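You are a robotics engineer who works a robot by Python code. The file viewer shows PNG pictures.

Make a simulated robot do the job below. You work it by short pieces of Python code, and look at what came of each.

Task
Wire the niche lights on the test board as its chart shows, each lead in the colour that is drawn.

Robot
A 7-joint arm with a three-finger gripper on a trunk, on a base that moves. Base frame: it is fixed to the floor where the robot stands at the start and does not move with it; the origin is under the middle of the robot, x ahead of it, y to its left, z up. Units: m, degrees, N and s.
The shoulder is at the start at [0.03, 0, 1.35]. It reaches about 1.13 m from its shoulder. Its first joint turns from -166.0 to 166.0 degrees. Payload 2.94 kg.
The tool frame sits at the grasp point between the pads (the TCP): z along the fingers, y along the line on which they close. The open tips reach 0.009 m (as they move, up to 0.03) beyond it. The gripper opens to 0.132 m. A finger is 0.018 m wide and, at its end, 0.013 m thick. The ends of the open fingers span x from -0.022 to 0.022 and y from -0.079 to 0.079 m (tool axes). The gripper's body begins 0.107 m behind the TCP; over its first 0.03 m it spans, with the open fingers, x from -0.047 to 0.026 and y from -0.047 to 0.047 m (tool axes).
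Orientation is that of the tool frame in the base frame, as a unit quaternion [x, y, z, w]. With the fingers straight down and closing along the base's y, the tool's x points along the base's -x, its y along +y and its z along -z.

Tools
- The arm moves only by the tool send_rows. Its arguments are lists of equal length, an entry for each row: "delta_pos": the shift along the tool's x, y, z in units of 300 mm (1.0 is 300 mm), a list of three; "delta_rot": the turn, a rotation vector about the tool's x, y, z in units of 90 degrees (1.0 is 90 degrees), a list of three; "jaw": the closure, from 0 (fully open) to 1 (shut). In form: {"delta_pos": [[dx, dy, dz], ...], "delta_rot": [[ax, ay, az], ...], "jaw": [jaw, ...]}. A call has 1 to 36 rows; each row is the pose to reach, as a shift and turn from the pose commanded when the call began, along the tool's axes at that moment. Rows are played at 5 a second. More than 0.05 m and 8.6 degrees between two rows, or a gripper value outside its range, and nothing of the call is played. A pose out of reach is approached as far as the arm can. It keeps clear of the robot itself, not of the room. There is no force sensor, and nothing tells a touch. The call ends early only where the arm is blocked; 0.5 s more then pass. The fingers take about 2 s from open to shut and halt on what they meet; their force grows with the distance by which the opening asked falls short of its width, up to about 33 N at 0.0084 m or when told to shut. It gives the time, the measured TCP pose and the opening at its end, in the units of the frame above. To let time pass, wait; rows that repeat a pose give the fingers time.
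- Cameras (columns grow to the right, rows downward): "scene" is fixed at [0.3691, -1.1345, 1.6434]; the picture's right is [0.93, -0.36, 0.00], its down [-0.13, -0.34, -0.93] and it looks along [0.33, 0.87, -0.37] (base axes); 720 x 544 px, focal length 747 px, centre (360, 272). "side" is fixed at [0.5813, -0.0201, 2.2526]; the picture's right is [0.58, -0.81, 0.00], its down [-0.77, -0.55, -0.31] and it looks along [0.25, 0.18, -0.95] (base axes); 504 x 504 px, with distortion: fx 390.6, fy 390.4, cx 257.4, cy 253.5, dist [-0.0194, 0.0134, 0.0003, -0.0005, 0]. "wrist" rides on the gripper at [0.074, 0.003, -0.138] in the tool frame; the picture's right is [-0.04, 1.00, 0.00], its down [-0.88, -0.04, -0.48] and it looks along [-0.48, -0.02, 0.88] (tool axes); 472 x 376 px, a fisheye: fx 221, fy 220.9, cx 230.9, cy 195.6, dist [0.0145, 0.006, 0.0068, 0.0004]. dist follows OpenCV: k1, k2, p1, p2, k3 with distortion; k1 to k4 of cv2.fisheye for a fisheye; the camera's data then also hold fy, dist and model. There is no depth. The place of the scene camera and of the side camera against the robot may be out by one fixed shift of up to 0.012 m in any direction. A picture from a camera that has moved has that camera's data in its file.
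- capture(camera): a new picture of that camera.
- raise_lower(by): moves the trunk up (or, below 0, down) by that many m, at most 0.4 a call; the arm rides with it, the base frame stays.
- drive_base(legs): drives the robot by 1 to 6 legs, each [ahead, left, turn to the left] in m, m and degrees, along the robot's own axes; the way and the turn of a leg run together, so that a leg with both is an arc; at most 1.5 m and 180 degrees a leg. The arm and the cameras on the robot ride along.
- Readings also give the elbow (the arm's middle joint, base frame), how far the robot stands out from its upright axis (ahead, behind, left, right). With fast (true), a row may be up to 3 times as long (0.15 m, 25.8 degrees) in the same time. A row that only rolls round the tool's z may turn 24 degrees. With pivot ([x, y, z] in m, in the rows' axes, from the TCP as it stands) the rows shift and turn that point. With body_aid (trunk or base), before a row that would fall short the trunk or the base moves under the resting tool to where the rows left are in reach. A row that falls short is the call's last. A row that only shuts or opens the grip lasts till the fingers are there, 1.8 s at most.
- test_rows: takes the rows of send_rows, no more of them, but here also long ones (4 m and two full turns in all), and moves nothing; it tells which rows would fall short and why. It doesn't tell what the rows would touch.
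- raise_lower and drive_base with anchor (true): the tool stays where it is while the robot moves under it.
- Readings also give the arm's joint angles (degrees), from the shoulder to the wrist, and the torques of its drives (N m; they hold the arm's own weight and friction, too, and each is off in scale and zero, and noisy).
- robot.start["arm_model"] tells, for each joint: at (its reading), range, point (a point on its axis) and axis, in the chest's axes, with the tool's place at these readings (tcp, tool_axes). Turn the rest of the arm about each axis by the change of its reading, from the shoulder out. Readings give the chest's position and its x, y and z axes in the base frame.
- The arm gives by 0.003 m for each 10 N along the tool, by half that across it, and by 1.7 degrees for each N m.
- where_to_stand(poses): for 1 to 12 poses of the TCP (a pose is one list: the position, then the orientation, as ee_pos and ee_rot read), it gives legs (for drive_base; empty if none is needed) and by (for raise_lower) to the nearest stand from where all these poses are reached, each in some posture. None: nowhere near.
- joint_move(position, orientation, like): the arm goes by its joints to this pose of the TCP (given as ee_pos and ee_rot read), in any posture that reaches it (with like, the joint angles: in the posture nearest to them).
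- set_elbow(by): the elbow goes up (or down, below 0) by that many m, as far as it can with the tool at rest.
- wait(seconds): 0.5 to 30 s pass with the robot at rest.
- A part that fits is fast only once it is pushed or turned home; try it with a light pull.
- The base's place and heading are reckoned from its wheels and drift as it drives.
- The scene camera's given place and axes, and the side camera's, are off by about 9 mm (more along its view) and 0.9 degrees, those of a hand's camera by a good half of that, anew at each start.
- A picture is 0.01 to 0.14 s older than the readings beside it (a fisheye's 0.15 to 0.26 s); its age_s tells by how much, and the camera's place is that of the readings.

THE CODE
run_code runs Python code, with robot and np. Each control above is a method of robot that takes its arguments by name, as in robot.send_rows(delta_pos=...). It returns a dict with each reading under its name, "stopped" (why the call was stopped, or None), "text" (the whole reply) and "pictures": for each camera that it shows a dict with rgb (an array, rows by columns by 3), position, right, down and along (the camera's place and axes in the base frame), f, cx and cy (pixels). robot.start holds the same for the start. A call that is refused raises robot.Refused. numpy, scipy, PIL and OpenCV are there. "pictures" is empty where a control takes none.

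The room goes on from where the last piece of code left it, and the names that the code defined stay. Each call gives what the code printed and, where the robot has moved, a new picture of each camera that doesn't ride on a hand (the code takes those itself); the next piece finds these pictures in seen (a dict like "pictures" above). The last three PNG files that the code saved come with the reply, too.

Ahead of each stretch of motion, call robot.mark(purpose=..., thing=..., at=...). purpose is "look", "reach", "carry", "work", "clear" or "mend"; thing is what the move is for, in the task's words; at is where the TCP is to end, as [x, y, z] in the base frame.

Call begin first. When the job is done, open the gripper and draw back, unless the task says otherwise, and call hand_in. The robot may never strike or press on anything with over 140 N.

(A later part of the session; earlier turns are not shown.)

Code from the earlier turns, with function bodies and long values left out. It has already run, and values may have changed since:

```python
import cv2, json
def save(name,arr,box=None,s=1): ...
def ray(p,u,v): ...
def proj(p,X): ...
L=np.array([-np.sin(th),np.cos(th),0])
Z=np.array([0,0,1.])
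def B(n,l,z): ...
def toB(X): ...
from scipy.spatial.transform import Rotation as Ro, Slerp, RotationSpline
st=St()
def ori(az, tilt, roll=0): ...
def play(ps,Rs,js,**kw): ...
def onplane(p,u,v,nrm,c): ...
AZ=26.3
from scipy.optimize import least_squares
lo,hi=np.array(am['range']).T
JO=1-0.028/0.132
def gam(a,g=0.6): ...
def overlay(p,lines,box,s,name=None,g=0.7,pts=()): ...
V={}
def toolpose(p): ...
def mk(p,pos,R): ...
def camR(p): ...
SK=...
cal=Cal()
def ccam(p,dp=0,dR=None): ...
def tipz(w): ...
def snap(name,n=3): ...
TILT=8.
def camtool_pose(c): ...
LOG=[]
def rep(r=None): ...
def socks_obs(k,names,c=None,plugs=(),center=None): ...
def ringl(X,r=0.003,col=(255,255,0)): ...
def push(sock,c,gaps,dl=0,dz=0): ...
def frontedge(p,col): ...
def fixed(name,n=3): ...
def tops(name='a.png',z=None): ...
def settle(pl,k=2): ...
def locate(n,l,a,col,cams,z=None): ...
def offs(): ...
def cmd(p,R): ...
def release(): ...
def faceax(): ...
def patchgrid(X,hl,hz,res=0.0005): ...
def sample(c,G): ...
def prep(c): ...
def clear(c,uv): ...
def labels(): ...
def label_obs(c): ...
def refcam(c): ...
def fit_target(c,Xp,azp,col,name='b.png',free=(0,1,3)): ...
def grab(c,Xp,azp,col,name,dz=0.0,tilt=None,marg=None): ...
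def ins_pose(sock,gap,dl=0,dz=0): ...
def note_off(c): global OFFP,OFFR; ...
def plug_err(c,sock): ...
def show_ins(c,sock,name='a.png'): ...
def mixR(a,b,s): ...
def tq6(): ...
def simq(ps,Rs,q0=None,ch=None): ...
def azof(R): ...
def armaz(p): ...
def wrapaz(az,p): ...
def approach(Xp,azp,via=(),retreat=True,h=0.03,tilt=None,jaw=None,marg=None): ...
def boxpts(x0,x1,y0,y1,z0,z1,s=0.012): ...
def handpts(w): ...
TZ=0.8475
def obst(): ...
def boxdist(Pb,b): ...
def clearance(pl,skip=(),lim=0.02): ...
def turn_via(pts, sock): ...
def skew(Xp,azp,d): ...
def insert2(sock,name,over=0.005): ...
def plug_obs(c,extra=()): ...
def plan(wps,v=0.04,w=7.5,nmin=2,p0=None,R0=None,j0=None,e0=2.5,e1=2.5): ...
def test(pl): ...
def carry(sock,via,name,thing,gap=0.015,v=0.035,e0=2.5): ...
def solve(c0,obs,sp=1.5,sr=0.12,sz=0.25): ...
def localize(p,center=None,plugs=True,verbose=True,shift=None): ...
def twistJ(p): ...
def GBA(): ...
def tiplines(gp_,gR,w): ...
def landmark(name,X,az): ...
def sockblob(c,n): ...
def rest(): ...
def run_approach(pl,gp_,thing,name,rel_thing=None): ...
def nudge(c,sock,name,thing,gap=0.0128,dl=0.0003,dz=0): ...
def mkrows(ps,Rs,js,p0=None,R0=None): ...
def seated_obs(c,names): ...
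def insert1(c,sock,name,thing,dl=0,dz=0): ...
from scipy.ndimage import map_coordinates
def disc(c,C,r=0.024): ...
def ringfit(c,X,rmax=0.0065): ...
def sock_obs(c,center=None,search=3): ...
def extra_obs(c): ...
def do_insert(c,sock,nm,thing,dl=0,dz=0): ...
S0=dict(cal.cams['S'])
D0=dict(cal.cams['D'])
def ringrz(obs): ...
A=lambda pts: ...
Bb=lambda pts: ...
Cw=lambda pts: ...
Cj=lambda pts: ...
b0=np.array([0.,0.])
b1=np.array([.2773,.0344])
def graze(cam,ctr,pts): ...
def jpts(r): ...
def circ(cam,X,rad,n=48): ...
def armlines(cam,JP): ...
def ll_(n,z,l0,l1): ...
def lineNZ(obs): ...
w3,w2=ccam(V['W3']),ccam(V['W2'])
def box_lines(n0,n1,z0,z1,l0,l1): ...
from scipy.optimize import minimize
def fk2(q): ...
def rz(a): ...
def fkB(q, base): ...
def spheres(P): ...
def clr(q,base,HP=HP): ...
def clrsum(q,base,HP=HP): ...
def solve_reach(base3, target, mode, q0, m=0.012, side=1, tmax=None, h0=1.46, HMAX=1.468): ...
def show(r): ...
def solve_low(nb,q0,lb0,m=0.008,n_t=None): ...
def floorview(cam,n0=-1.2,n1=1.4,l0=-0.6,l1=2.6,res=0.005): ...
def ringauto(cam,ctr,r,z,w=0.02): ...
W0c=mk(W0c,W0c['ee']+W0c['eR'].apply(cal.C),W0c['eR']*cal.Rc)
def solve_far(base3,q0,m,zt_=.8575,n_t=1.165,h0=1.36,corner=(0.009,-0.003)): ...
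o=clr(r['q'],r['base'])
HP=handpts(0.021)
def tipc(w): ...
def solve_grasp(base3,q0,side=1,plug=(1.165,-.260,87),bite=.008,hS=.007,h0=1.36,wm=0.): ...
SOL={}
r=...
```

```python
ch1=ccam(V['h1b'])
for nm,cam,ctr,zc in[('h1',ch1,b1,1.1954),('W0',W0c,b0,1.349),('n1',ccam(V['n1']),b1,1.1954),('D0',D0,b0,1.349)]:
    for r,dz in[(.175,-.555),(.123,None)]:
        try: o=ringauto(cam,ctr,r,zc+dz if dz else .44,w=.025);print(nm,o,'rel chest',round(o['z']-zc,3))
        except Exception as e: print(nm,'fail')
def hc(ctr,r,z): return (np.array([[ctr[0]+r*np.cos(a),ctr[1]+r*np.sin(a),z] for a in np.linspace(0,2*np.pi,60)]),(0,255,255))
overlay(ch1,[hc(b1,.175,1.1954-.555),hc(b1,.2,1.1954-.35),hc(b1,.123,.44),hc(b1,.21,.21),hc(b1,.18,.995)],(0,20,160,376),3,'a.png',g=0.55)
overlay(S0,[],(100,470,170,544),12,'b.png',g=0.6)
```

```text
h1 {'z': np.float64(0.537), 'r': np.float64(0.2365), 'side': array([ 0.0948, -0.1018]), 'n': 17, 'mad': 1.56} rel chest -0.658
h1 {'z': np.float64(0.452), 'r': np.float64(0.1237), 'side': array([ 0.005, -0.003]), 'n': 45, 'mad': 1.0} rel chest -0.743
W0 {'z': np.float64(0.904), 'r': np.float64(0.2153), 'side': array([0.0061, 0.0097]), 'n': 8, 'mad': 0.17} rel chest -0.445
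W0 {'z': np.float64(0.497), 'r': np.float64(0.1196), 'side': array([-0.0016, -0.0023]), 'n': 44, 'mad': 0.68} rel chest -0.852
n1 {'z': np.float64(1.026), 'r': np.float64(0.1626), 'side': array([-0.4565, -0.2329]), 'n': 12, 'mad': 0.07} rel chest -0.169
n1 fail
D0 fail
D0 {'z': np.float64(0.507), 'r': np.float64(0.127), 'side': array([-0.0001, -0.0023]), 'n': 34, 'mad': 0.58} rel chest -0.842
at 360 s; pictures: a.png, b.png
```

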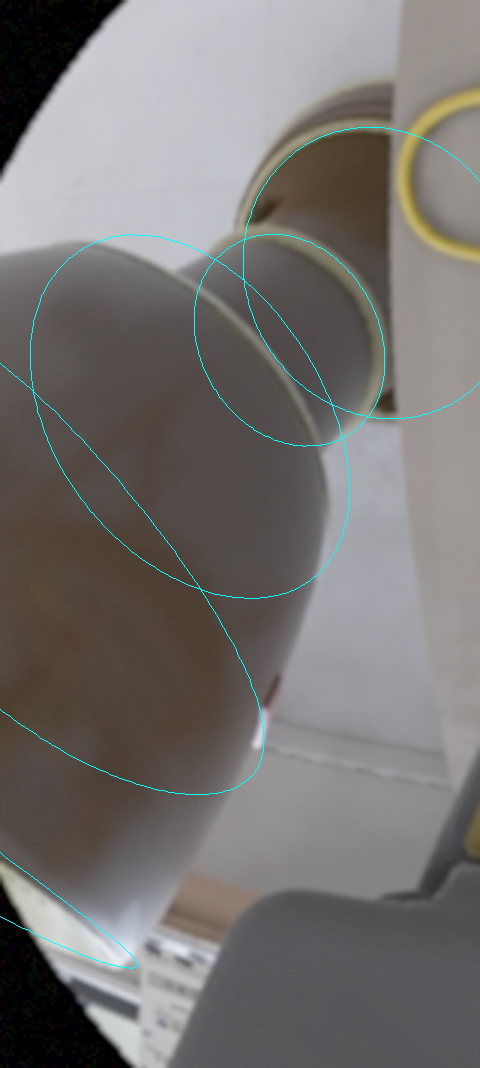

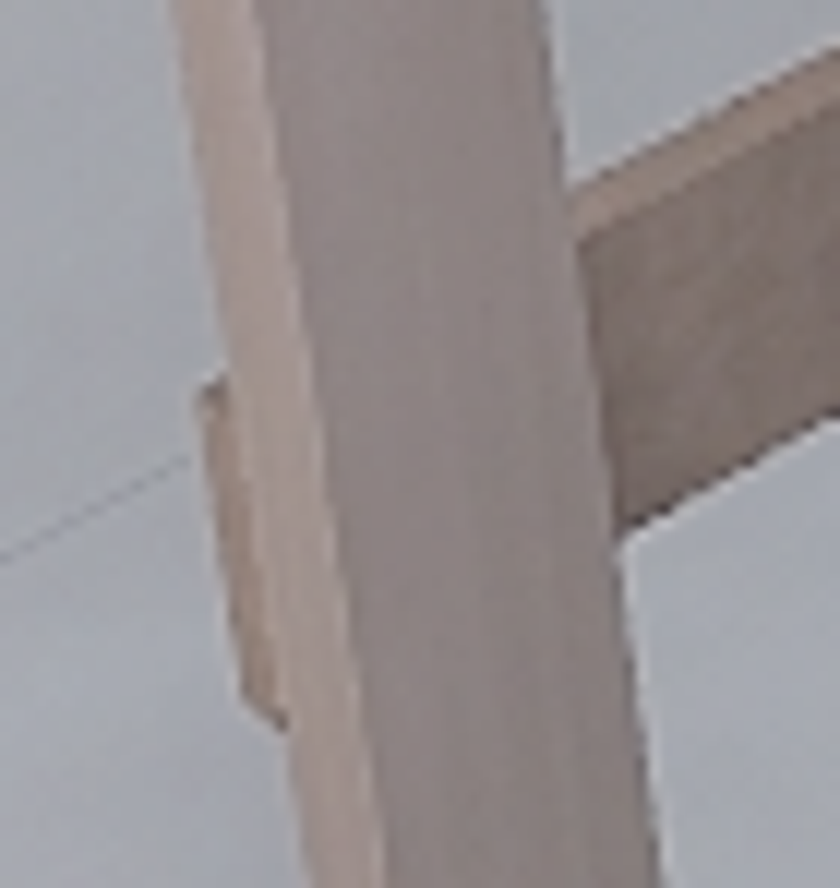

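```python
zz=lambda x,y:(100+x/12-.5,470+y/12-.5)
for nm,uv in dict(lo_out=zz(243,698),lo_in=zz(288,728),up_out=zz(197,392),leg_in=zz(350,620),leg_back=zz(625,540)).items():
    print(nm,[np.round(toB(onplane(S0,*uv,L,l_)),3).tolist() for l_ in(.417,.454,.472)])
def solve_grasp(base3,q0,side=1,plug=(1.1637,-.2594,86.6),bite=.008,hS=.007,hmin=1.405,wm=0.):
    sg=-side;zt=tipz(.012);ax=np.array([np.cos(np.radians(plug[2])),np.sin(np.radians(plug[2])),0]);pn=np.array([ax[1],-ax[0],0]);F=np.array([plug[0],plug[1],0]);TC=np.vstack([tipc(.021),tipc(.012)])
    def parts(x):
        q=x[:7]*50;base=list(base3)+[x[7]];t,R,P=fkB(q,base);return q,base,t,R,P,t+R@[sg*.009,-.006,zt],t+R@[sg*.022,.006,zt],t+R@[sg*.009,0,zt]
    def eq(x):
        M=parts(x)[7];return np.r_[(M-F)@pn,(M-F)@ax+bite]*10
    def ineq(x):
        q,base,t,R,P,S_,D_,M=parts(x);o=clr(q,base,HP)
        v=np.concatenate([np.r_[o[k][0],o[k][1].min()]-(wm if k=='wall' else 0) for k in('board','wall','gusL')])-x[8]
        return np.r_[v*10,((t+TC@R.T)[:,2]-TZ-.0007)*30,(TZ+hS-S_[2])*30,(TZ+.005-D_[2])*30,.26-R[:,1]@ax,.26+R[:,1]@ax,-side*R[:,1]@pn-.5]
    bd=[((a+4)/50,(b-4)/50) for a,b in zip(lo,hi)]+[(hmin,1.468),(-.1,.05)]
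    s=minimize(lambda x:-x[8]*10,np.r_[np.array(q0)/50,hmin+.005,0],method='SLSQP',bounds=bd,constraints=[dict(type='eq',fun=eq),dict(type='ineq',fun=ineq)],options=dict(maxiter=250,ftol=1e-7))
    q,base,t,R,P,S_,D_,M=parts(s.x)
    return dict(ok=np.abs(eq(s.x)).max()<.003 and ineq(s.x).min()>-.003,q=q,base=base,t=t,R=R,P=P,S=S_,D=D_,m=s.x[8],tilt=np.degrees(np.arccos(-R[2,2])))
for nb,lb,hd in[(.962,.68,-72),(.962,.69,-72),(.962,.69,-55),(.95,.68,-60),(.94,.668,-60)]:
    r=solve_grasp((nb,lb,hd),[-1+hd+72,95,-10,55,-110,22,-75]);print(nb,lb,hd,'leg gap',round(np.hypot(1.114-nb,lb-.454)-.27,3),'m',round(r['m'],4),end=' ');show(r)
```

```text
lo_out [[0.606, 0.417, 0.25], [0.624, 0.454, 0.218], [0.633, 0.472, 0.202]]
lo_in [[0.616, 0.417, 0.235], [0.634, 0.454, 0.203], [0.643, 0.472, 0.187]]
up_out [[0.607, 0.417, 0.334], [0.624, 0.454, 0.304], [0.633, 0.472, 0.289]]
leg_in [[0.634, 0.417, 0.254], [0.653, 0.454, 0.222], [0.662, 0.472, 0.206]]
leg_back [[0.704, 0.417, 0.234], [0.724, 0.454, 0.201], [0.734, 0.472, 0.185]]
0.962 0.68 -72 leg gap 0.002 m 0.0099 True tilt 48.8 q [   0.   97.  -11.   55. -108.   21.  -78.] h 1.405 tcp [ 1.17  -0.252  0.881] elb,wr [[1.11, 0.225, 1.352], [1.2, -0.053, 1.058]] {'board': (0.0099, 0.0557), 'wall': (0.0099, 0.011), 'table': (0.1231, 0.0001)} y [-0.93 -0.14  0.33]
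0.962 0.69 -72 leg gap 0.011 m 0.0036 True tilt 50.5 q [  -0.   99.  -11.   51. -105.   22.  -80.] h 1.405 tcp [ 1.17  -0.252  0.881] elb,wr [[1.112, 0.238, 1.336], [1.206, -0.048, 1.051]] {'board': (0.0036, 0.058), 'wall': (0.0036, 0.0072), 'table': (0.1183, 0.0001)} y [-0.94 -0.11  0.33]
0.962 0.69 -55 leg gap 0.011 m 0.0044 True tilt 50.8 q [  17.   99.  -11.   51. -107.   22.  -79.] h 1.405 tcp [ 1.17  -0.251  0.881] elb,wr [[1.115, 0.241, 1.335], [1.206, -0.047, 1.05]] {'board': (0.0044, 0.0579), 'wall': (0.0044, 0.0077), 'table': (0.1172, 0.0001)} y [-0.94 -0.11  0.33]
0.95 0.68 -60 leg gap 0.009 m 0.0052 True tilt 49.6 q [  11.   98.  -11.   53. -105.   22.  -80.] h 1.405 tcp [ 1.17  -0.252  0.881] elb,wr [[1.109, 0.231, 1.344], [1.205, -0.051, 1.055]] {'board': (0.0052, 0.0579), 'wall': (0.0052, 0.0082), 'table': (0.1208, 0.0001)} y [-0.94 -0.12  0.33]
0.94 0.668 -60 leg gap 0.006 m 0.008 True tilt 48.1 q [  11.   97.  -11.   55. -104.   22.  -81.] h 1.405 tcp [ 1.17  -0.253  0.881] elb,wr [[1.105, 0.219, 1.355], [1.202, -0.056, 1.06]] {'board': (0.008, 0.0567), 'wall': (0.008, 0.0098), 'table': (0.1252, 0.0001)} y [-0.93 -0.14  0.33]
at 360 s; pictures: none, as the robot has not moved
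```

```python
def bx(n0,n1,l0,l1,z0,z1,col=(0,255,255)):
    P=lambda n,l,z:B(n+.003*l,l-.003*(n-1),z);o=[]
    for z in(z0,z1): o.append((np.array([P(n0,l0,z),P(n1,l0,z),P(n1,l1,z),P(n0,l1,z),P(n0,l0,z)]),col))
    for n in(n0,n1):
        for l in(l0,l1): o.append((np.array([P(n,l,z0),P(n,l,z1)]),col))
    return o
tab=bx(.578,1.235,-.71,.485,TZ-.018,TZ,(255,255,0))+bx(.633,.702,.417,.454,0,TZ-.018)+bx(1.113,1.182,.417,.454,0,TZ-.018)+bx(.633,.702,-.679,-.642,0,TZ-.018)+bx(1.113,1.182,-.679,-.642,0,TZ-.018)+bx(.633,1.182,.454,.472,.203,.289,(255,0,255))
overlay(S0,tab,(55,300,175,544),5,'a.png',g=0.6);overlay(S0,tab,(500,370,670,544),6,'b.png',g=0.6)
overlay(W0c,tab,(190,60,472,240),4,'c.png',g=0.6)
```

```text
at 360 s; pictures: a.png, b.png, c.png
```

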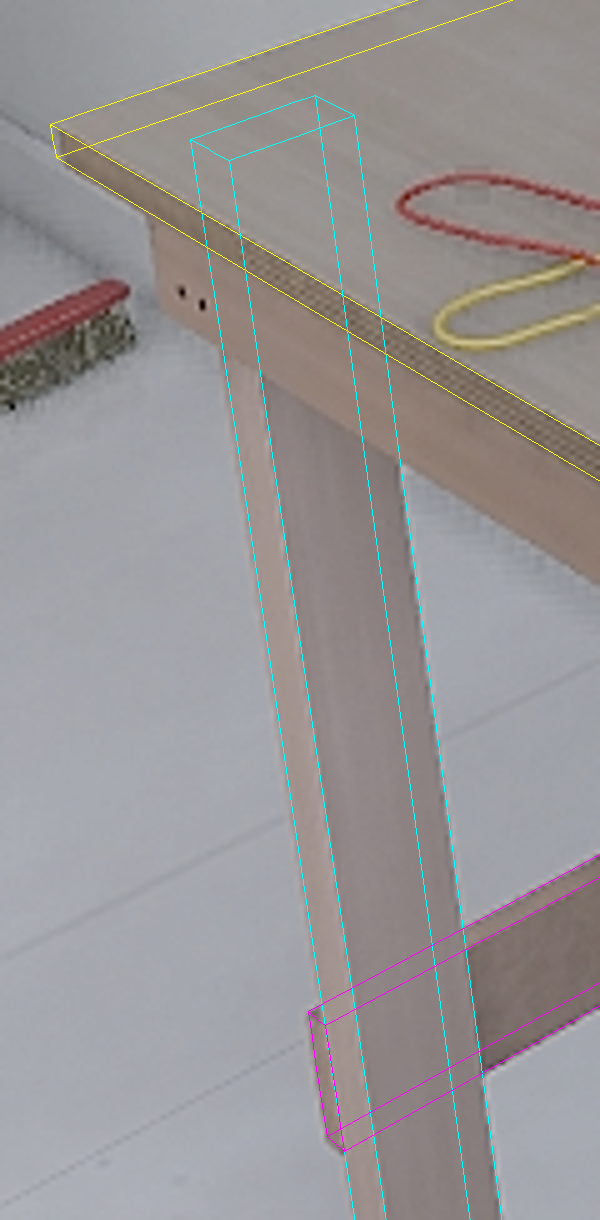

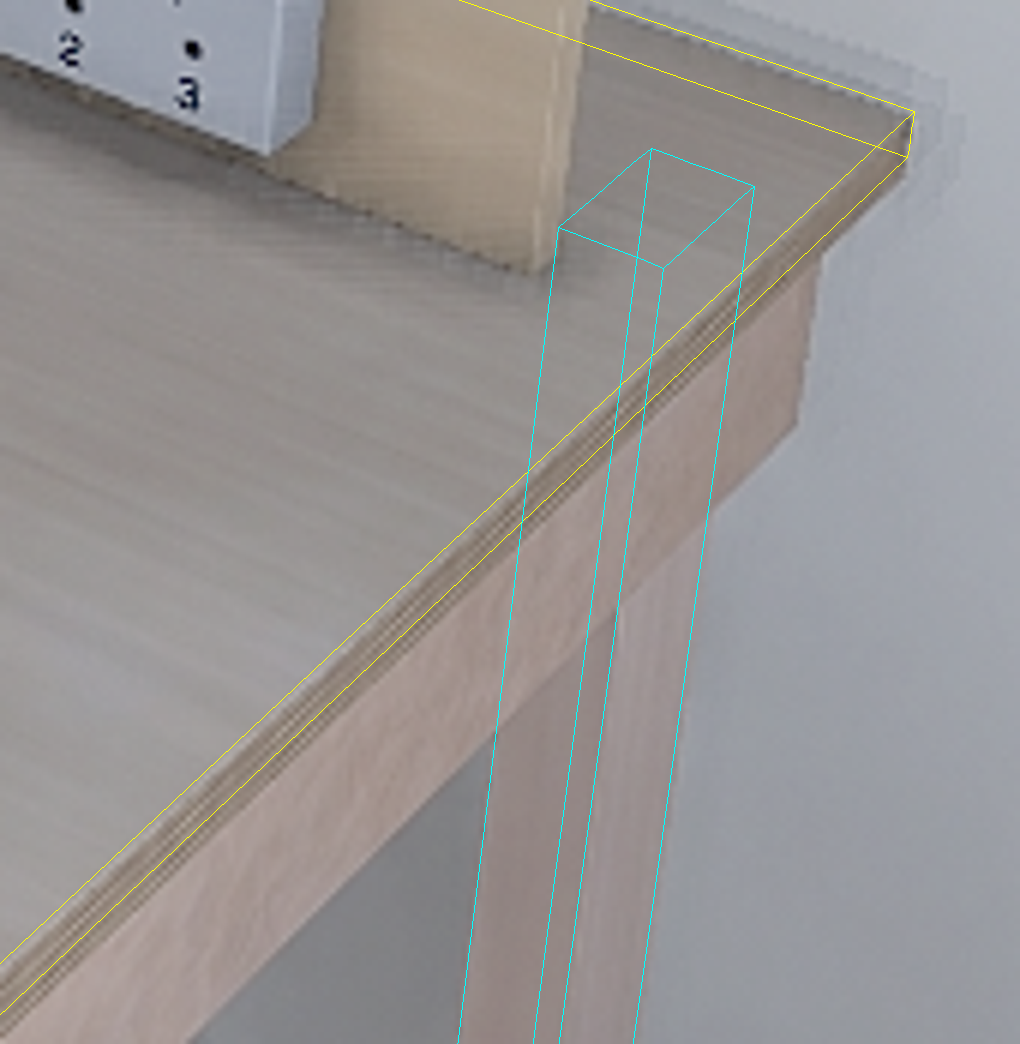

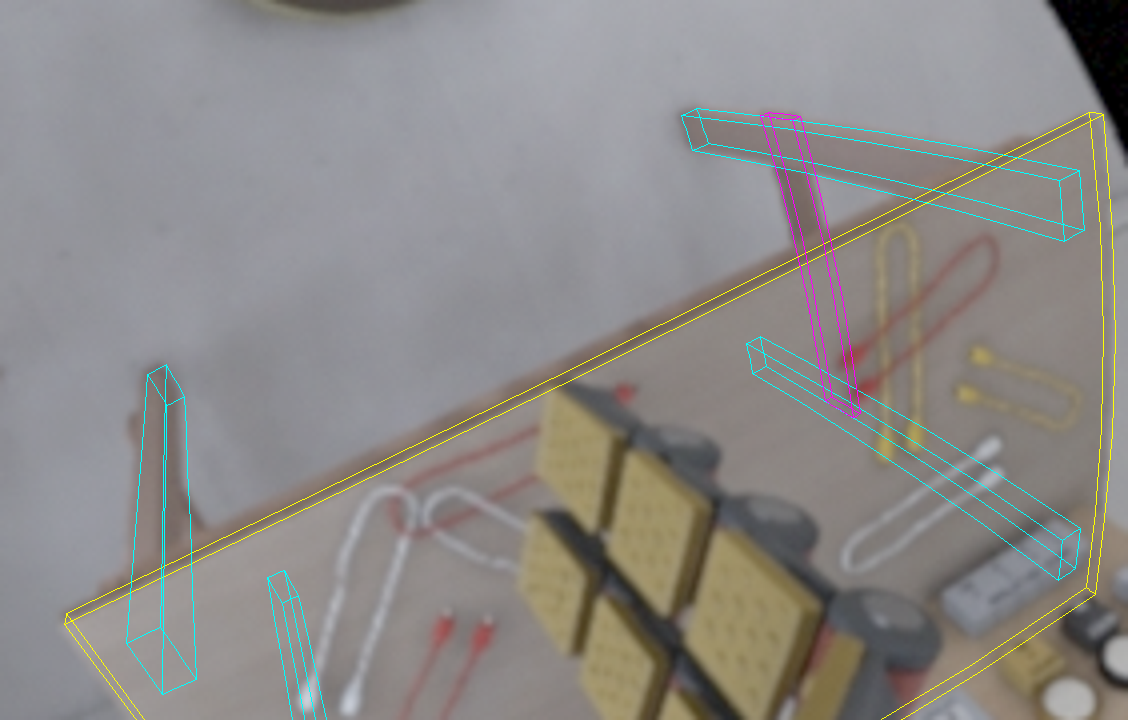

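```python
J21=1-0.021/0.132
pts=[(st.p+B(-0.008,0,0.028),st.R,JO),(B(.89,.24,1.115),ori(AZ-3,TILT),JO),(B(.74,.42,1.15),ori(AZ-15,TILT),J21)]
pl=plan(pts,v=0.04,j0=JO);r=clearance(pl,skip=('table','plug spG'))
if test(pl):
    robot.mark(purpose='clear',thing='first white lead',at=B(.74,.42,1.42).tolist());release();play(*pl)
    r=robot.raise_lower(by=0.27);st.last=r;print(r['text']);st.p=st.p+Z*0.27
    rest();rep();p=snap('r0',4);save('a.png',gam(p['rgb'],0.8),None,2)
```

```text
clearance {'spG': (0.0068, 0), 'spGlamp': (0.0154, 0)}
12 every row is in reach
time: 368.4
ee_pos: [0.4755, 0.7053, 1.4187]
ee_rot: [-0.098, 0.993, 0.005, 0.071]
gripper_width: 0.0217
joint angles: [-78.7, 23.6, 18.7, 70.3, -8.4, 64.3, 70.8]
joint torques: [0.22, -42.76, -35.68, -12.69, -0.28, 0.07, 0.0]
elbow: [0.3573, 0.3013, 1.8114]
trunk travel left (down, up): [-0.534, 0.006]
robot x, y, heading: [0.2771, 0.0343, 0.0]
stands out: [0.27, 0.288, 0.719, 0.27]
chest position: [0.2786, 0.0434, 1.468]
chest axes: [[1.0, -0.0002, -0.0017], [0.0002, 1.0, -0.0061], [0.0017, 0.0061, 1.0]]
t 368.9 pos [0.7385 0.4211 1.4205] err(n,l,z) mm [-1.5  1.1  0.5] rot [-0.26 -0.09 -0.04] w 0.0217 q [-78.7, 23.6, 18.7, 70.4, -8.4, 64.3, 70.8] tq [0.07, -41.68, -35.23, -13.25, -0.19, -0.11, 0.04]
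at 369 s; pictures: scene, side, a.png
```

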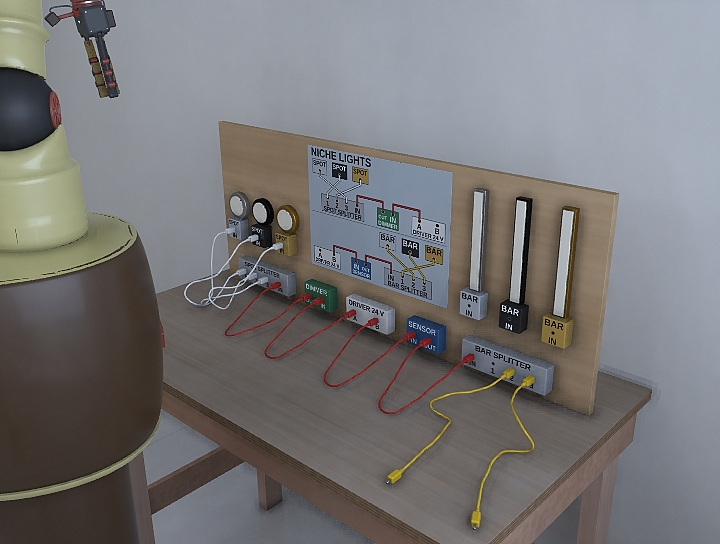

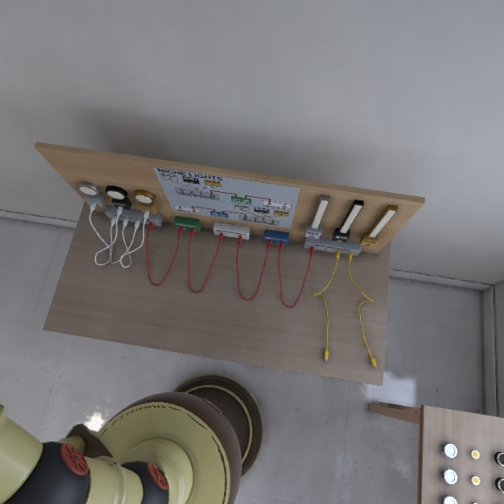

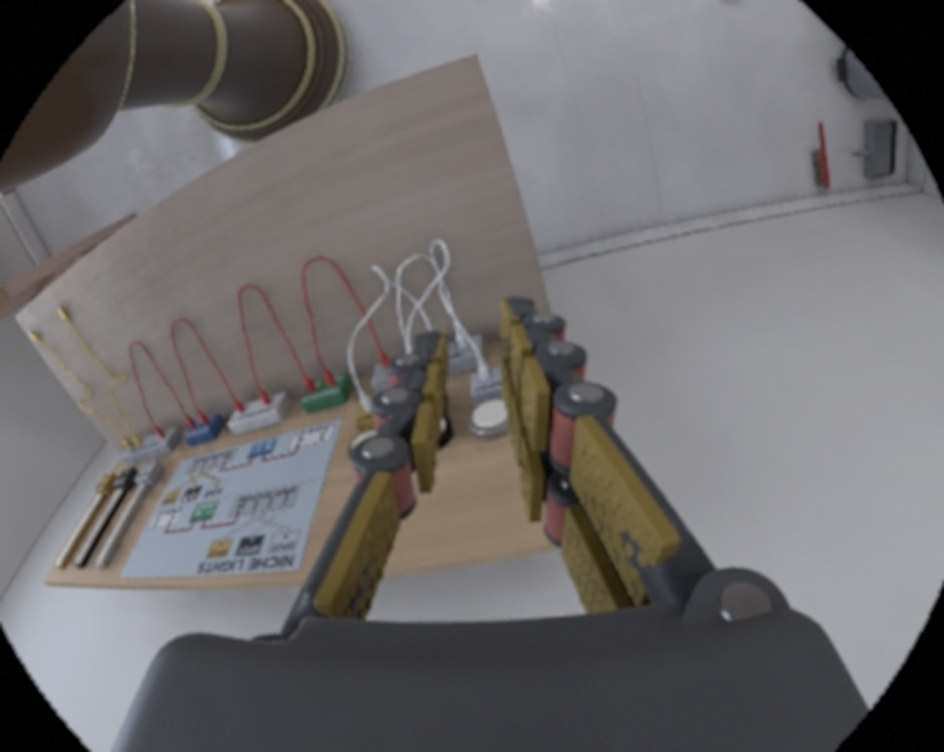

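```python
def baseB(r=None):
    x,y,h=(r or st.last)['robot x, y, heading'];b=toB(np.array([x,y,0.]));return np.array([b[0],b[1],h-AZ])
def legs_to(pts,b=None):
    b=baseB() if b is None else np.array(b,float);out=[]
    for n,l,h in pts:
        tr=h-b[2];k=np.sinc(np.radians(tr)/2/np.pi);v=rz(-(b[2]+tr/2))@[n-b[0],l-b[1],0]/k;out.append([round(float(v[0]),4),round(float(v[1]),4),round(float(tr),2)]);b=np.array([n,l,h])
    return out
lg=legs_to([(.24,.55,-60),(.42,.81,-60),(.87,.81,-60)]);print(baseB(),lg)
robot.mark(purpose='reach',thing='third yellow lead',at=B(1.17,-.252,.881).tolist())
t0=st.last['time'];r=robot.drive_base(legs=lg,anchor=True);st.last=r;print(r['text'],r['time']-t0,baseB())
rest();rep();p=snap('r1',4);save('a.png',gam(p['rgb'],0.8),None,2)
```

```text
[  0.2636  -0.092  -26.3   ] [[-0.463, 0.4588, -33.7], [-0.1352, 0.2859, 0.0], [0.225, 0.3897, 0.0]]
time: 398.3
ee_pos: [0.4796, 0.7093, 1.4201]
ee_rot: [-0.102, 0.992, 0.006, 0.071]
gripper_width: 0.0217
joint angles: [58.4, -15.0, 28.9, 111.3, 9.4, 57.0, -109.8]
joint torques: [0.55, -17.8, -25.75, -11.42, 0.33, 0.3, 0.01]
elbow: [0.4564, 1.0664, 1.8896]
trunk travel left (down, up): [-0.532, 0.008]
robot x, y, heading: [0.4344, 1.1182, -34.2]
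stands out: [0.307, 0.287, 0.272, 0.404]
chest position: [0.4347, 1.1181, 1.4672]
chest axes: [[0.8269, -0.5624, -0.0017], [0.5624, 0.8269, 0.001], [0.0008, -0.0018, 1.0]] 29.400000000000034 [  0.8849   0.81   -60.5   ]
t 398.8 pos [0.7446 0.4234 1.4202] err(n,l,z) mm [4.6 3.4 0.2] rot [-0.19 -0.13  0.43] w 0.0217 q [58.4, -15.0, 28.9, 111.3, 9.4, 57.0, -109.7] tq [0.59, -17.31, -25.88, -11.4, 0.32, 0.31, -0.03]
at 399 s; pictures: scene, side, a.png
```

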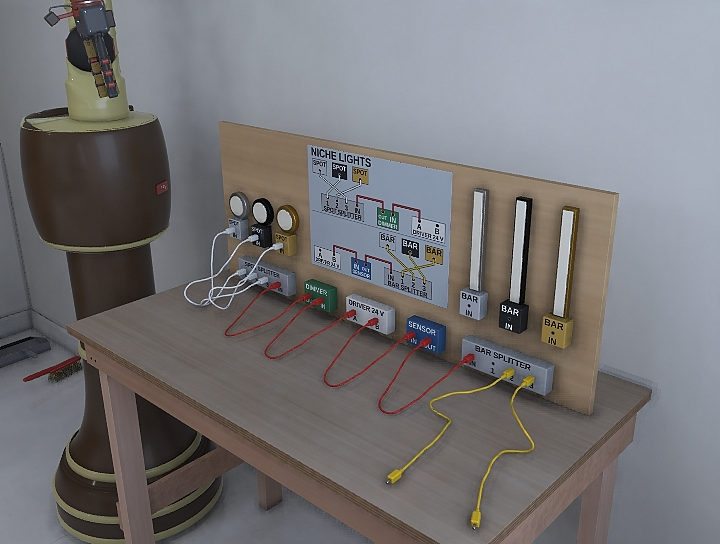

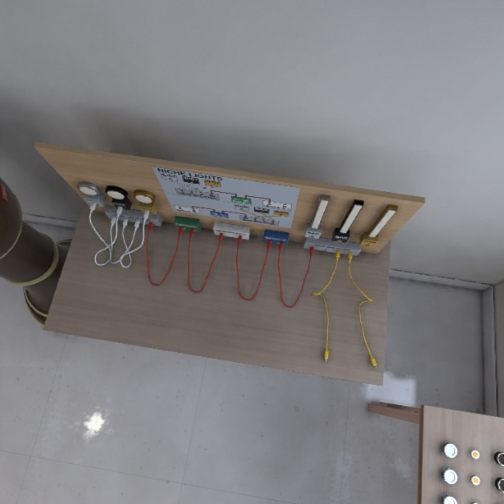

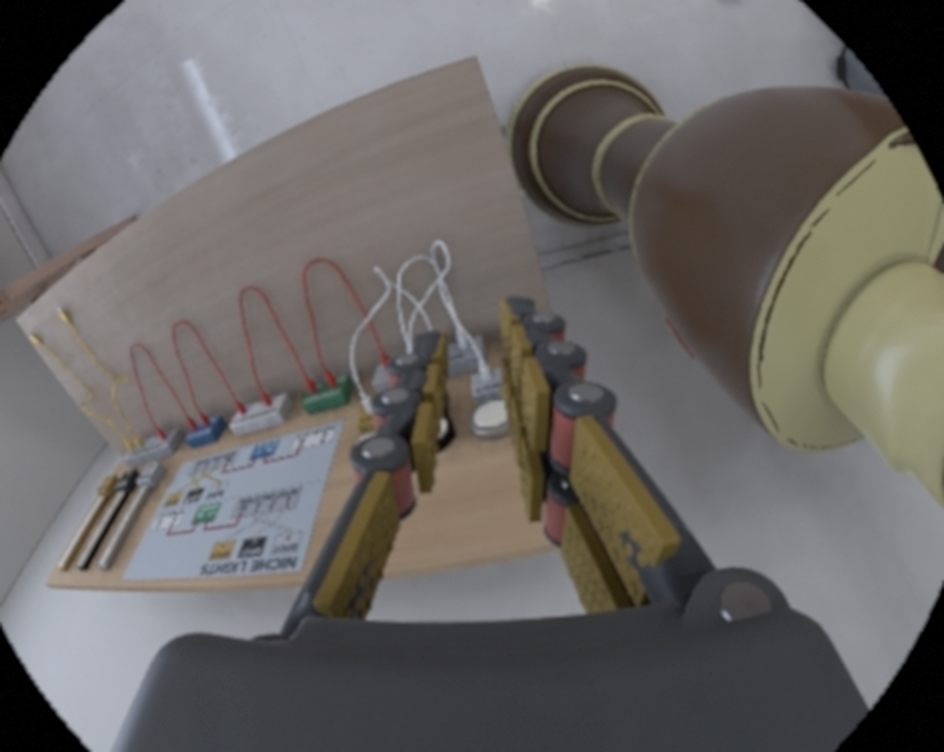

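```python
def scene_hit(cam,uv):
    o,d=ray(cam,*uv);ob,db=toB(o),toB(d);best=None
    t=(TZ-ob[2])/db[2];X=ob+t*db
    if t>0 and .575<X[0]<1.055 and -.715<X[1]<.49: return o+t*d
    t=(1.054-ob[0])/db[0];X=ob+t*db
    if t>0 and -.665<X[1]<.445 and TZ<X[2]<1.295:
        if X[2]<1.12 and(X[1]>.14 or X[2]<.95) or X[1]<-.36: t=(1.03-ob[0])/db[0]
        return o+t*d
def register(cref,p,c0,sp=30,sr=.15,sz=2.,win=9):
    g0=cv2.GaussianBlur(cref['rgb'].astype(np.float32).mean(2),(0,0),.6);g1=cv2.GaussianBlur(p['rgb'].astype(np.float32).mean(2),(0,0),.6)
    m=(~cv2.dilate(prep(cref)['mask'].astype(np.uint8),np.ones((11,11),np.uint8)).astype(bool)).astype(np.uint8)
    f=cv2.goodFeaturesToTrack(g0,300,0.02,5,mask=m).reshape(-1,2);X=[scene_hit(cref,u) for u in f];k=[i for i,x in enumerate(X) if x is not None];f=f[k];X=np.array([X[i] for i in k])
    c=c0
    for it in range(2):
        gain=g0[m>0].mean()/g1[m>0].mean() if False else 1
        pr=proj(c,X);obs=[]
        for u0,u1,x in zip(f,pr,X):
            T=cv2.getRectSubPix(g0,(win,win),tuple(map(float,u0)));S_=5 if it==0 else 2;I=cv2.getRectSubPix(g1,(win+2*S_,win+2*S_),tuple(map(float,u1)));mm=cv2.matchTemplate(I,T,cv2.TM_CCOEFF_NORMED);i,j=np.unravel_index(mm.argmax(),mm.shape)
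            if mm[i,j]>.92 and 0<i<2*S_ and 0<j<2*S_:
                dj=(mm[i,j-1]-mm[i,j+1])/(2*(mm[i,j-1]-2*mm[i,j]+mm[i,j+1]));di=(mm[i-1,j]-mm[i+1,j])/(2*(mm[i-1,j]-2*mm[i,j]+mm[i+1,j]));obs.append(('f',x,u1+[j+dj-S_,i+di-S_],.2))
        c,x,sd,e=solve(c0,obs,sp=sp,sr=sr,sz=sz)
    print(len(obs),'shift',np.round(toB(x[:3]),2),np.round(x[3:],2),'sd',np.round(sd,2),'res',np.round(np.median(np.abs(e),0),2));return c,x
cr0=prep(ccam(V['r0']));cr1,x=register(cr0,V['r1'],prep(ccam(V['r1'])))
def drift(c,p):
    a,Ra=toolpose(p);b,Rb=camtool_pose(c);yaw=(Rb*Ra.inv()).as_rotvec(degrees=True)[2];return a,b,yaw
a,b,yaw=drift(cr1,V['r1']);x_,y_,h_=st.last['robot x, y, heading'];bt=b+rz(yaw)@(np.array([x_,y_,a[2]])-a);print('base by wrist camera',np.round(toB(bt),4),h_+yaw-AZ)
cs=fixed('scene',8)
ln=tab[6:]+[hc(bt,.272,.1),hc(bt,.272,.03),hc(bt,.21,.211),hc(bt,.123,.48),hc(bt,.172,1.467-.535)]
overlay(cs,ln,(40,400,250,544),6,'a.png',g=0.55);save('b.png',gam(cs['rgb'],0.5),(40,400,250,544),6);overlay(cs,ln,(0,0,240,320),3,'c.png',g=0.55)
```

```text
142 shift [-7.55 -3.09  0.05] [-0.05 -0.01 -0.77] sd [0.35 0.25 0.33 0.02 0.03 0.02] res [0.07 0.08]
base by wrist camera [0.8824 0.805  1.4204] -61.271243588755766
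at 399 s; pictures: a.png, b.png, c.png
```

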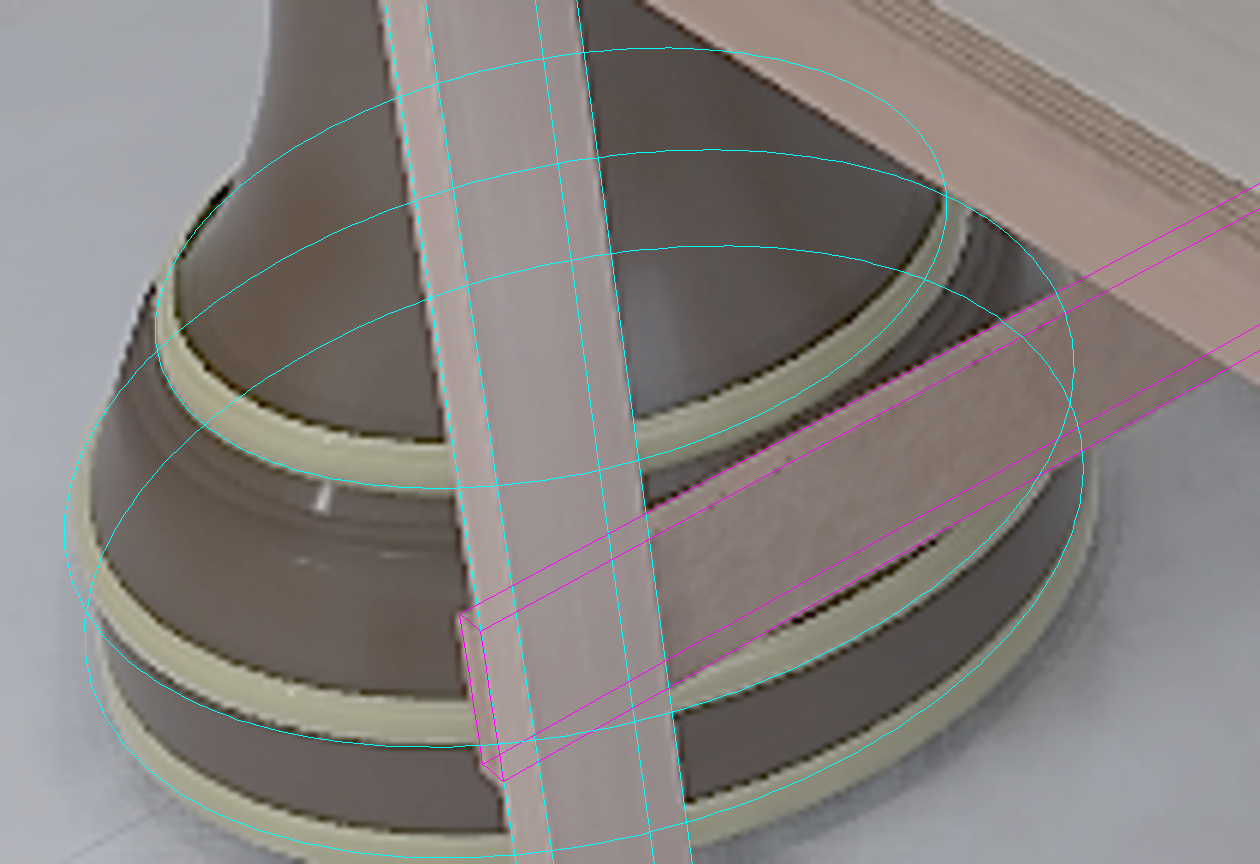

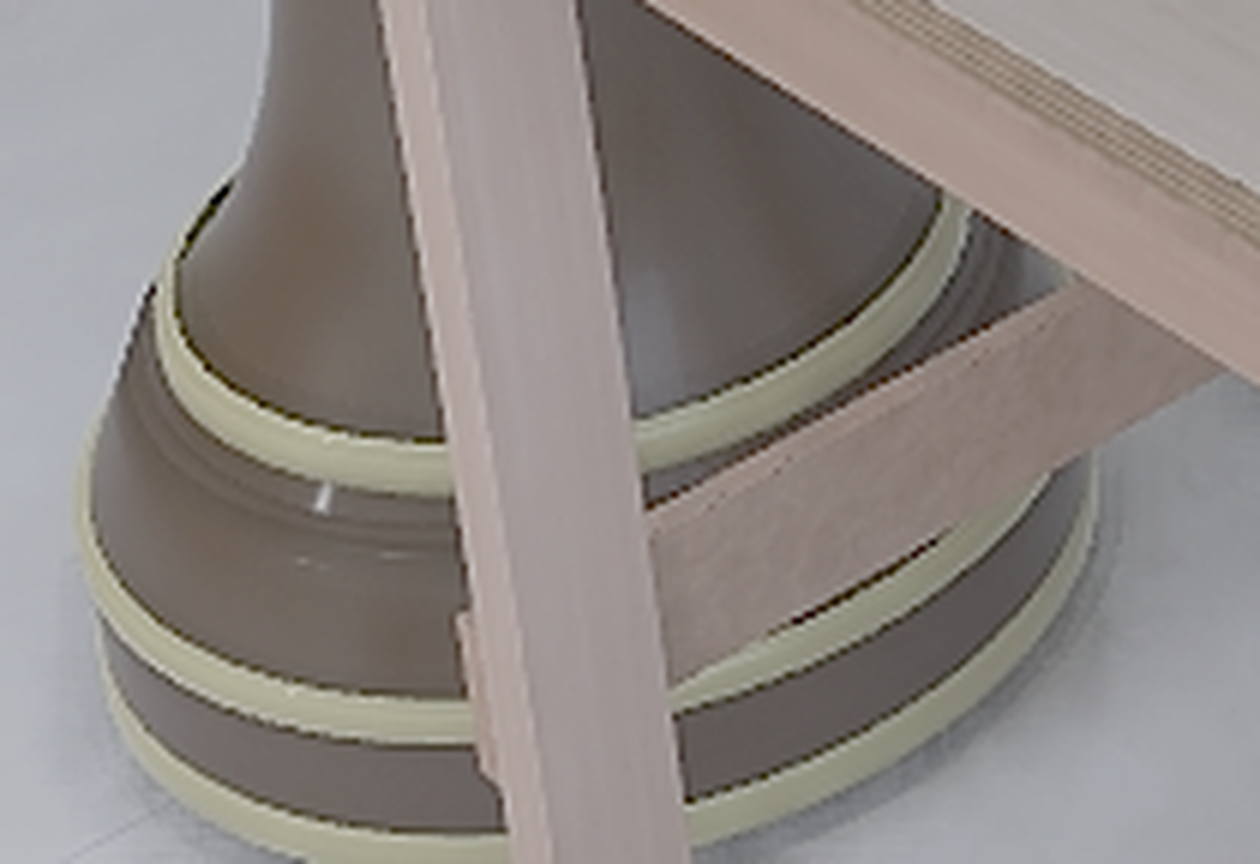

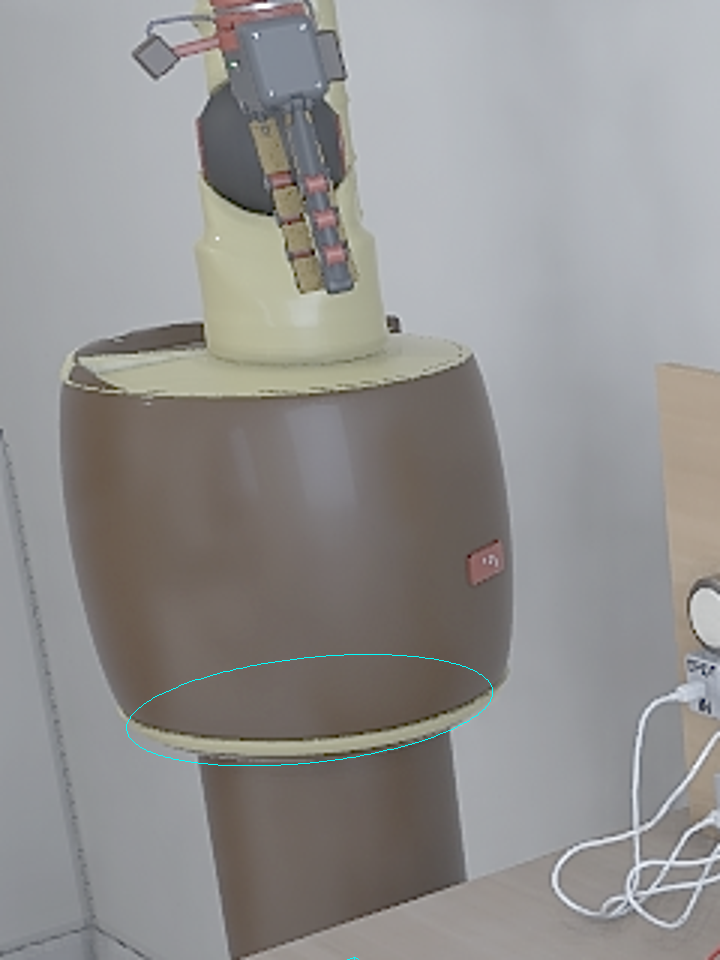

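```python
def ringpts(cam,ctr,r,z,w=0.02,zdir=False):
    F=cam['rgb'].astype(float);F=F[...,1]-F[...,2]+0.2*F[...,1]-np.maximum(F[...,0]-F[...,1],0)*2;C=np.r_[ctr[:2],z];H,W=F.shape;out=[]
    for a in np.radians(np.arange(0,360,4)):
        d=np.array([np.cos(a),np.sin(a),0]);X=C+r*d;v=cam['position']-X;v/=np.linalg.norm(v)
        if v@d<-0.15: continue
        u0=proj(cam,X);tg=proj(cam,X+np.cross(Z,d)*.002)-u0;nm=np.array([-tg[1],tg[0]])/np.linalg.norm(tg);ss=np.linspace(-w,w,41);uv=u0+ss[:,None]*nm
        if uv.min()<0.5 or uv[:,0].max()>W-1.5 or uv[:,1].max()>H-1.5: continue
        I=map_coordinates(F,uv[:,::-1].T,order=3);k=I.argmax();bg=max(I[:3].mean(),I[-3:].mean())
        if 5<k<35 and I[k]-bg>10:
            ww=np.maximum(I-(I[k]+bg)/2,0);out.append((u0+nm*(ss@ww/ww.sum()),a))
    return out
cd=fixed('side',8)
RG={'low':(.27,.035),'rim':(.268,.11),'ring':(.212,.222),'col':(.123,.48),'barrel':(.172,.94)}
for nm,cam,w in(('scene',cs,8),('side',cd,4),('wrist',cr1,3.5)):
    for k,(r,z) in RG.items():
        P=ringpts(cam,bt,r,z,w)
        if len(P)<12: continue
        def f(x): return np.array([np.linalg.norm((onplane(cam,*u,Z,z)-bt)[:2]-x[:2])-x[2] for u,a in P])*1000
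        s=least_squares(f,[0,0,r],loss='cauchy',f_scale=1.);print(nm,k,len(P),'centre off n,l mm',np.round(toB(np.r_[s.x[:2],0])[:2]*1000,1),'r',round(s.x[2],4),'mad',round(np.median(np.abs(s.fun)),2))
overlay(cr1,tab[12:]+[hc(bt,.27,.11),hc(bt,.27,.03),(ll_(1.238,0,.4,1.2),(255,0,0)),(ll_(1.255,.096,.4,1.2),(255,0,0))],(235,25,345,145),9,'a.png',g=0.6)
save('b.png',gam(cr1['rgb'],0.6),(235,25,345,145),9)
```

```text
scene low 24 centre off n,l mm [  1.9 -11.4] r 0.2693 mad 0.33
scene rim 33 centre off n,l mm [ 7.9 -1.6] r 0.2687 mad 0.68
scene ring 37 centre off n,l mm [ 6.4 -3. ] r 0.2093 mad 0.55
scene barrel 45 centre off n,l mm [20.9 17.4] r 0.1765 mad 2.39
wrist low 16 centre off n,l mm [10.7 11. ] r 0.2809 mad 0.48
wrist rim 14 centre off n,l mm [ -5.3 -11.6] r 0.2615 mad 0.44
wrist ring 45 centre off n,l mm [ 3.1 -2.8] r 0.2103 mad 0.55
at 399 s; pictures: a.png, b.png
```

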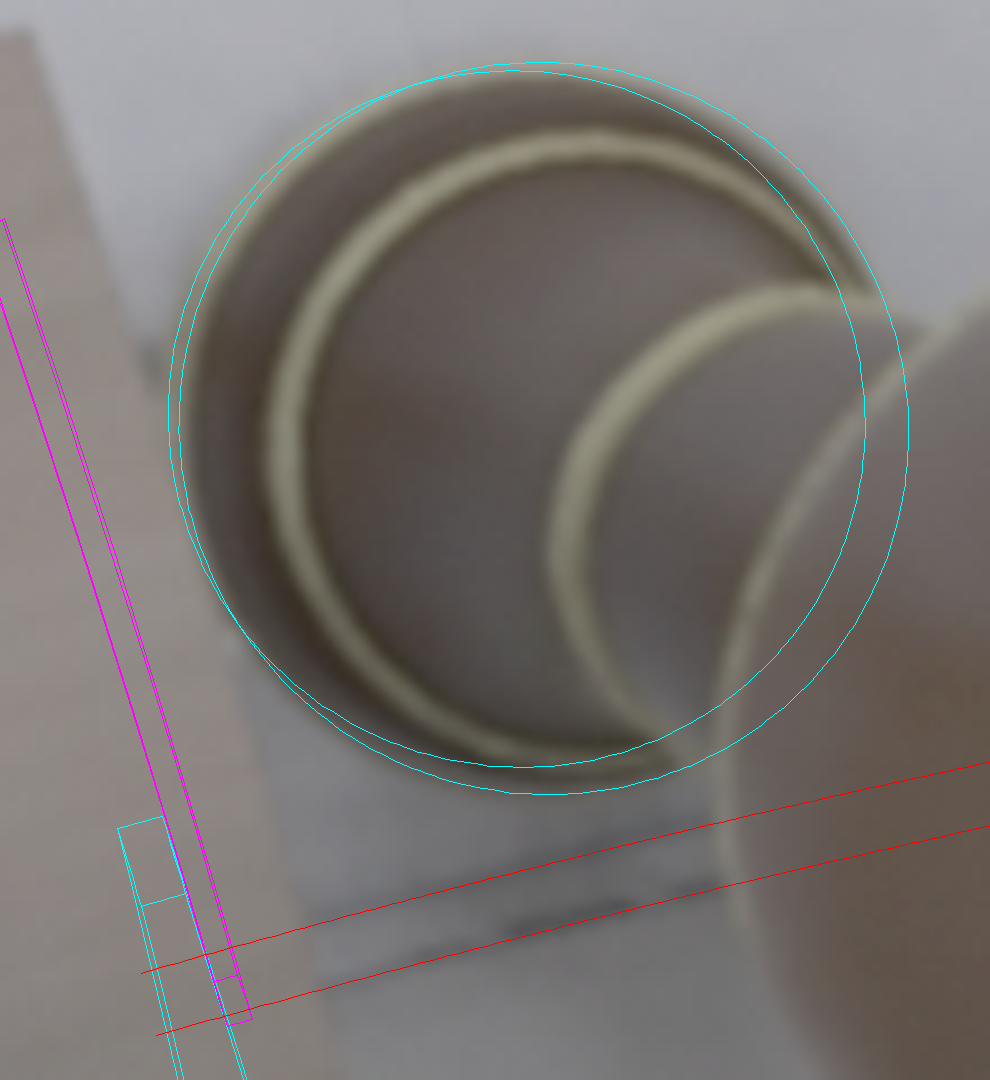

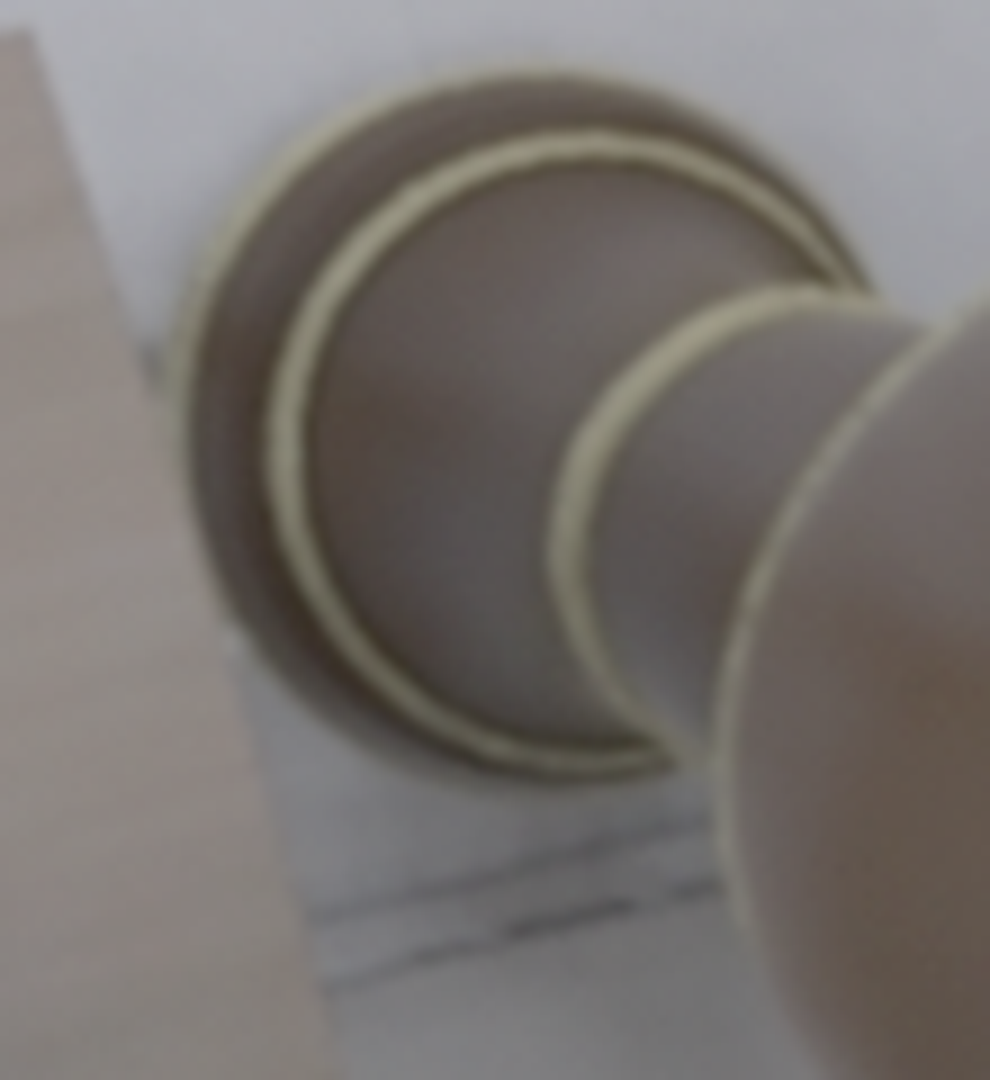

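```python
class DR: pass
def set_drift(c,p):
    a,b,yaw=drift(c,p);DR.M=rz(yaw);DR.t=b-DR.M@a;DR.yaw=yaw
def tcam_true(p):
    c=ccam(p);R=Ro.from_matrix(DR.M);return prep(mk(p,DR.M@c['position']+DR.t,R*camR(c)))
def base_true(r=None):
    x,y,h=(r or st.last)['robot x, y, heading'];b=toB(DR.M@np.array([x,y,0.])+DR.t);return np.array([b[0],b[1],h+DR.yaw-AZ])
def sync():
    st.p=np.array(st.last['ee_pos']);st.R=Ro.from_quat(st.last['ee_rot'])
def base_rings(cam,b,w):
    bt=B(b[0],b[1],0);P=ringpts(cam,bt,.21,.222,w)
    def f(x): return np.array([np.linalg.norm((onplane(cam,*u,Z,.222)-bt)[:2]-x[:2])-.21 for u,a in P])*1000
    s=least_squares(f,[0,0],loss='cauchy',f_scale=1.);return np.round(toB(bt+np.r_[s.x,0])[:2],4),len(P)
set_drift(cr1,V['r1']);bb=base_true();print(bb,base_rings(cr1,bb,3.5),base_rings(cs,bb,8))
lg=legs_to([(.953,.757,bb[2])],bb+[.003,-.002,0]);print(lg)
t0=st.last['time'];r=robot.drive_base(legs=lg);st.last=r;print(r['text'],'took',r['time']-t0);rest();sync()
p=snap('r2',4);cr2,x=register(cr0,p,tcam_true(p),sp=5,sz=.5);set_drift(cr2,p);bb=base_true();cs=fixed('scene',6);print(bb,base_rings(cr2,bb,3.5),base_rings(cs,bb,8))
save('a.png',gam(p['rgb'],0.8),None,2);save('b.png',gam(cs['rgb'],0.5),(70,400,290,544),6)
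```

```text
[  0.8824   0.805  -61.2712] (array([0.8854, 0.8019]), 45) (array([0.8894, 0.8025]), 37)
[[0.0728, 0.0371, 0.0]]
time: 400.7
ee_pos: [0.5629, 0.6973, 1.42]
ee_rot: [-0.103, 0.992, 0.006, 0.07]
gripper_width: 0.0217
joint angles: [58.5, -15.1, 28.9, 111.4, 9.4, 57.0, -109.9]
joint torques: [0.61, -17.37, -26.05, -11.3, 0.36, 0.35, 0.0]
elbow: [0.5398, 1.0548, 1.8885]
trunk travel left (down, up): [-0.532, 0.008]
robot x, y, heading: [0.5167, 1.1052, -34.3]
stands out: [0.309, 0.299, 0.271, 0.403]
chest position: [0.5182, 1.1047, 1.467]
chest axes: [[0.8271, -0.5621, -0.0028], [0.5621, 0.8271, 0.0006], [0.002, -0.0021, 1.0]] took 1.8999999999999773
123 shift [ 0.31  0.12 -2.17] [-0.14 -0.33 -0.16] sd [0.48 0.26 0.36 0.02 0.04 0.03] res [0.12 0.2 ]
[  0.9511   0.7558 -61.5326] (array([0.9595, 0.7514]), 24) (array([0.9569, 0.7625]), 33)
at 401 s; pictures: scene, side, a.png, b.png
```

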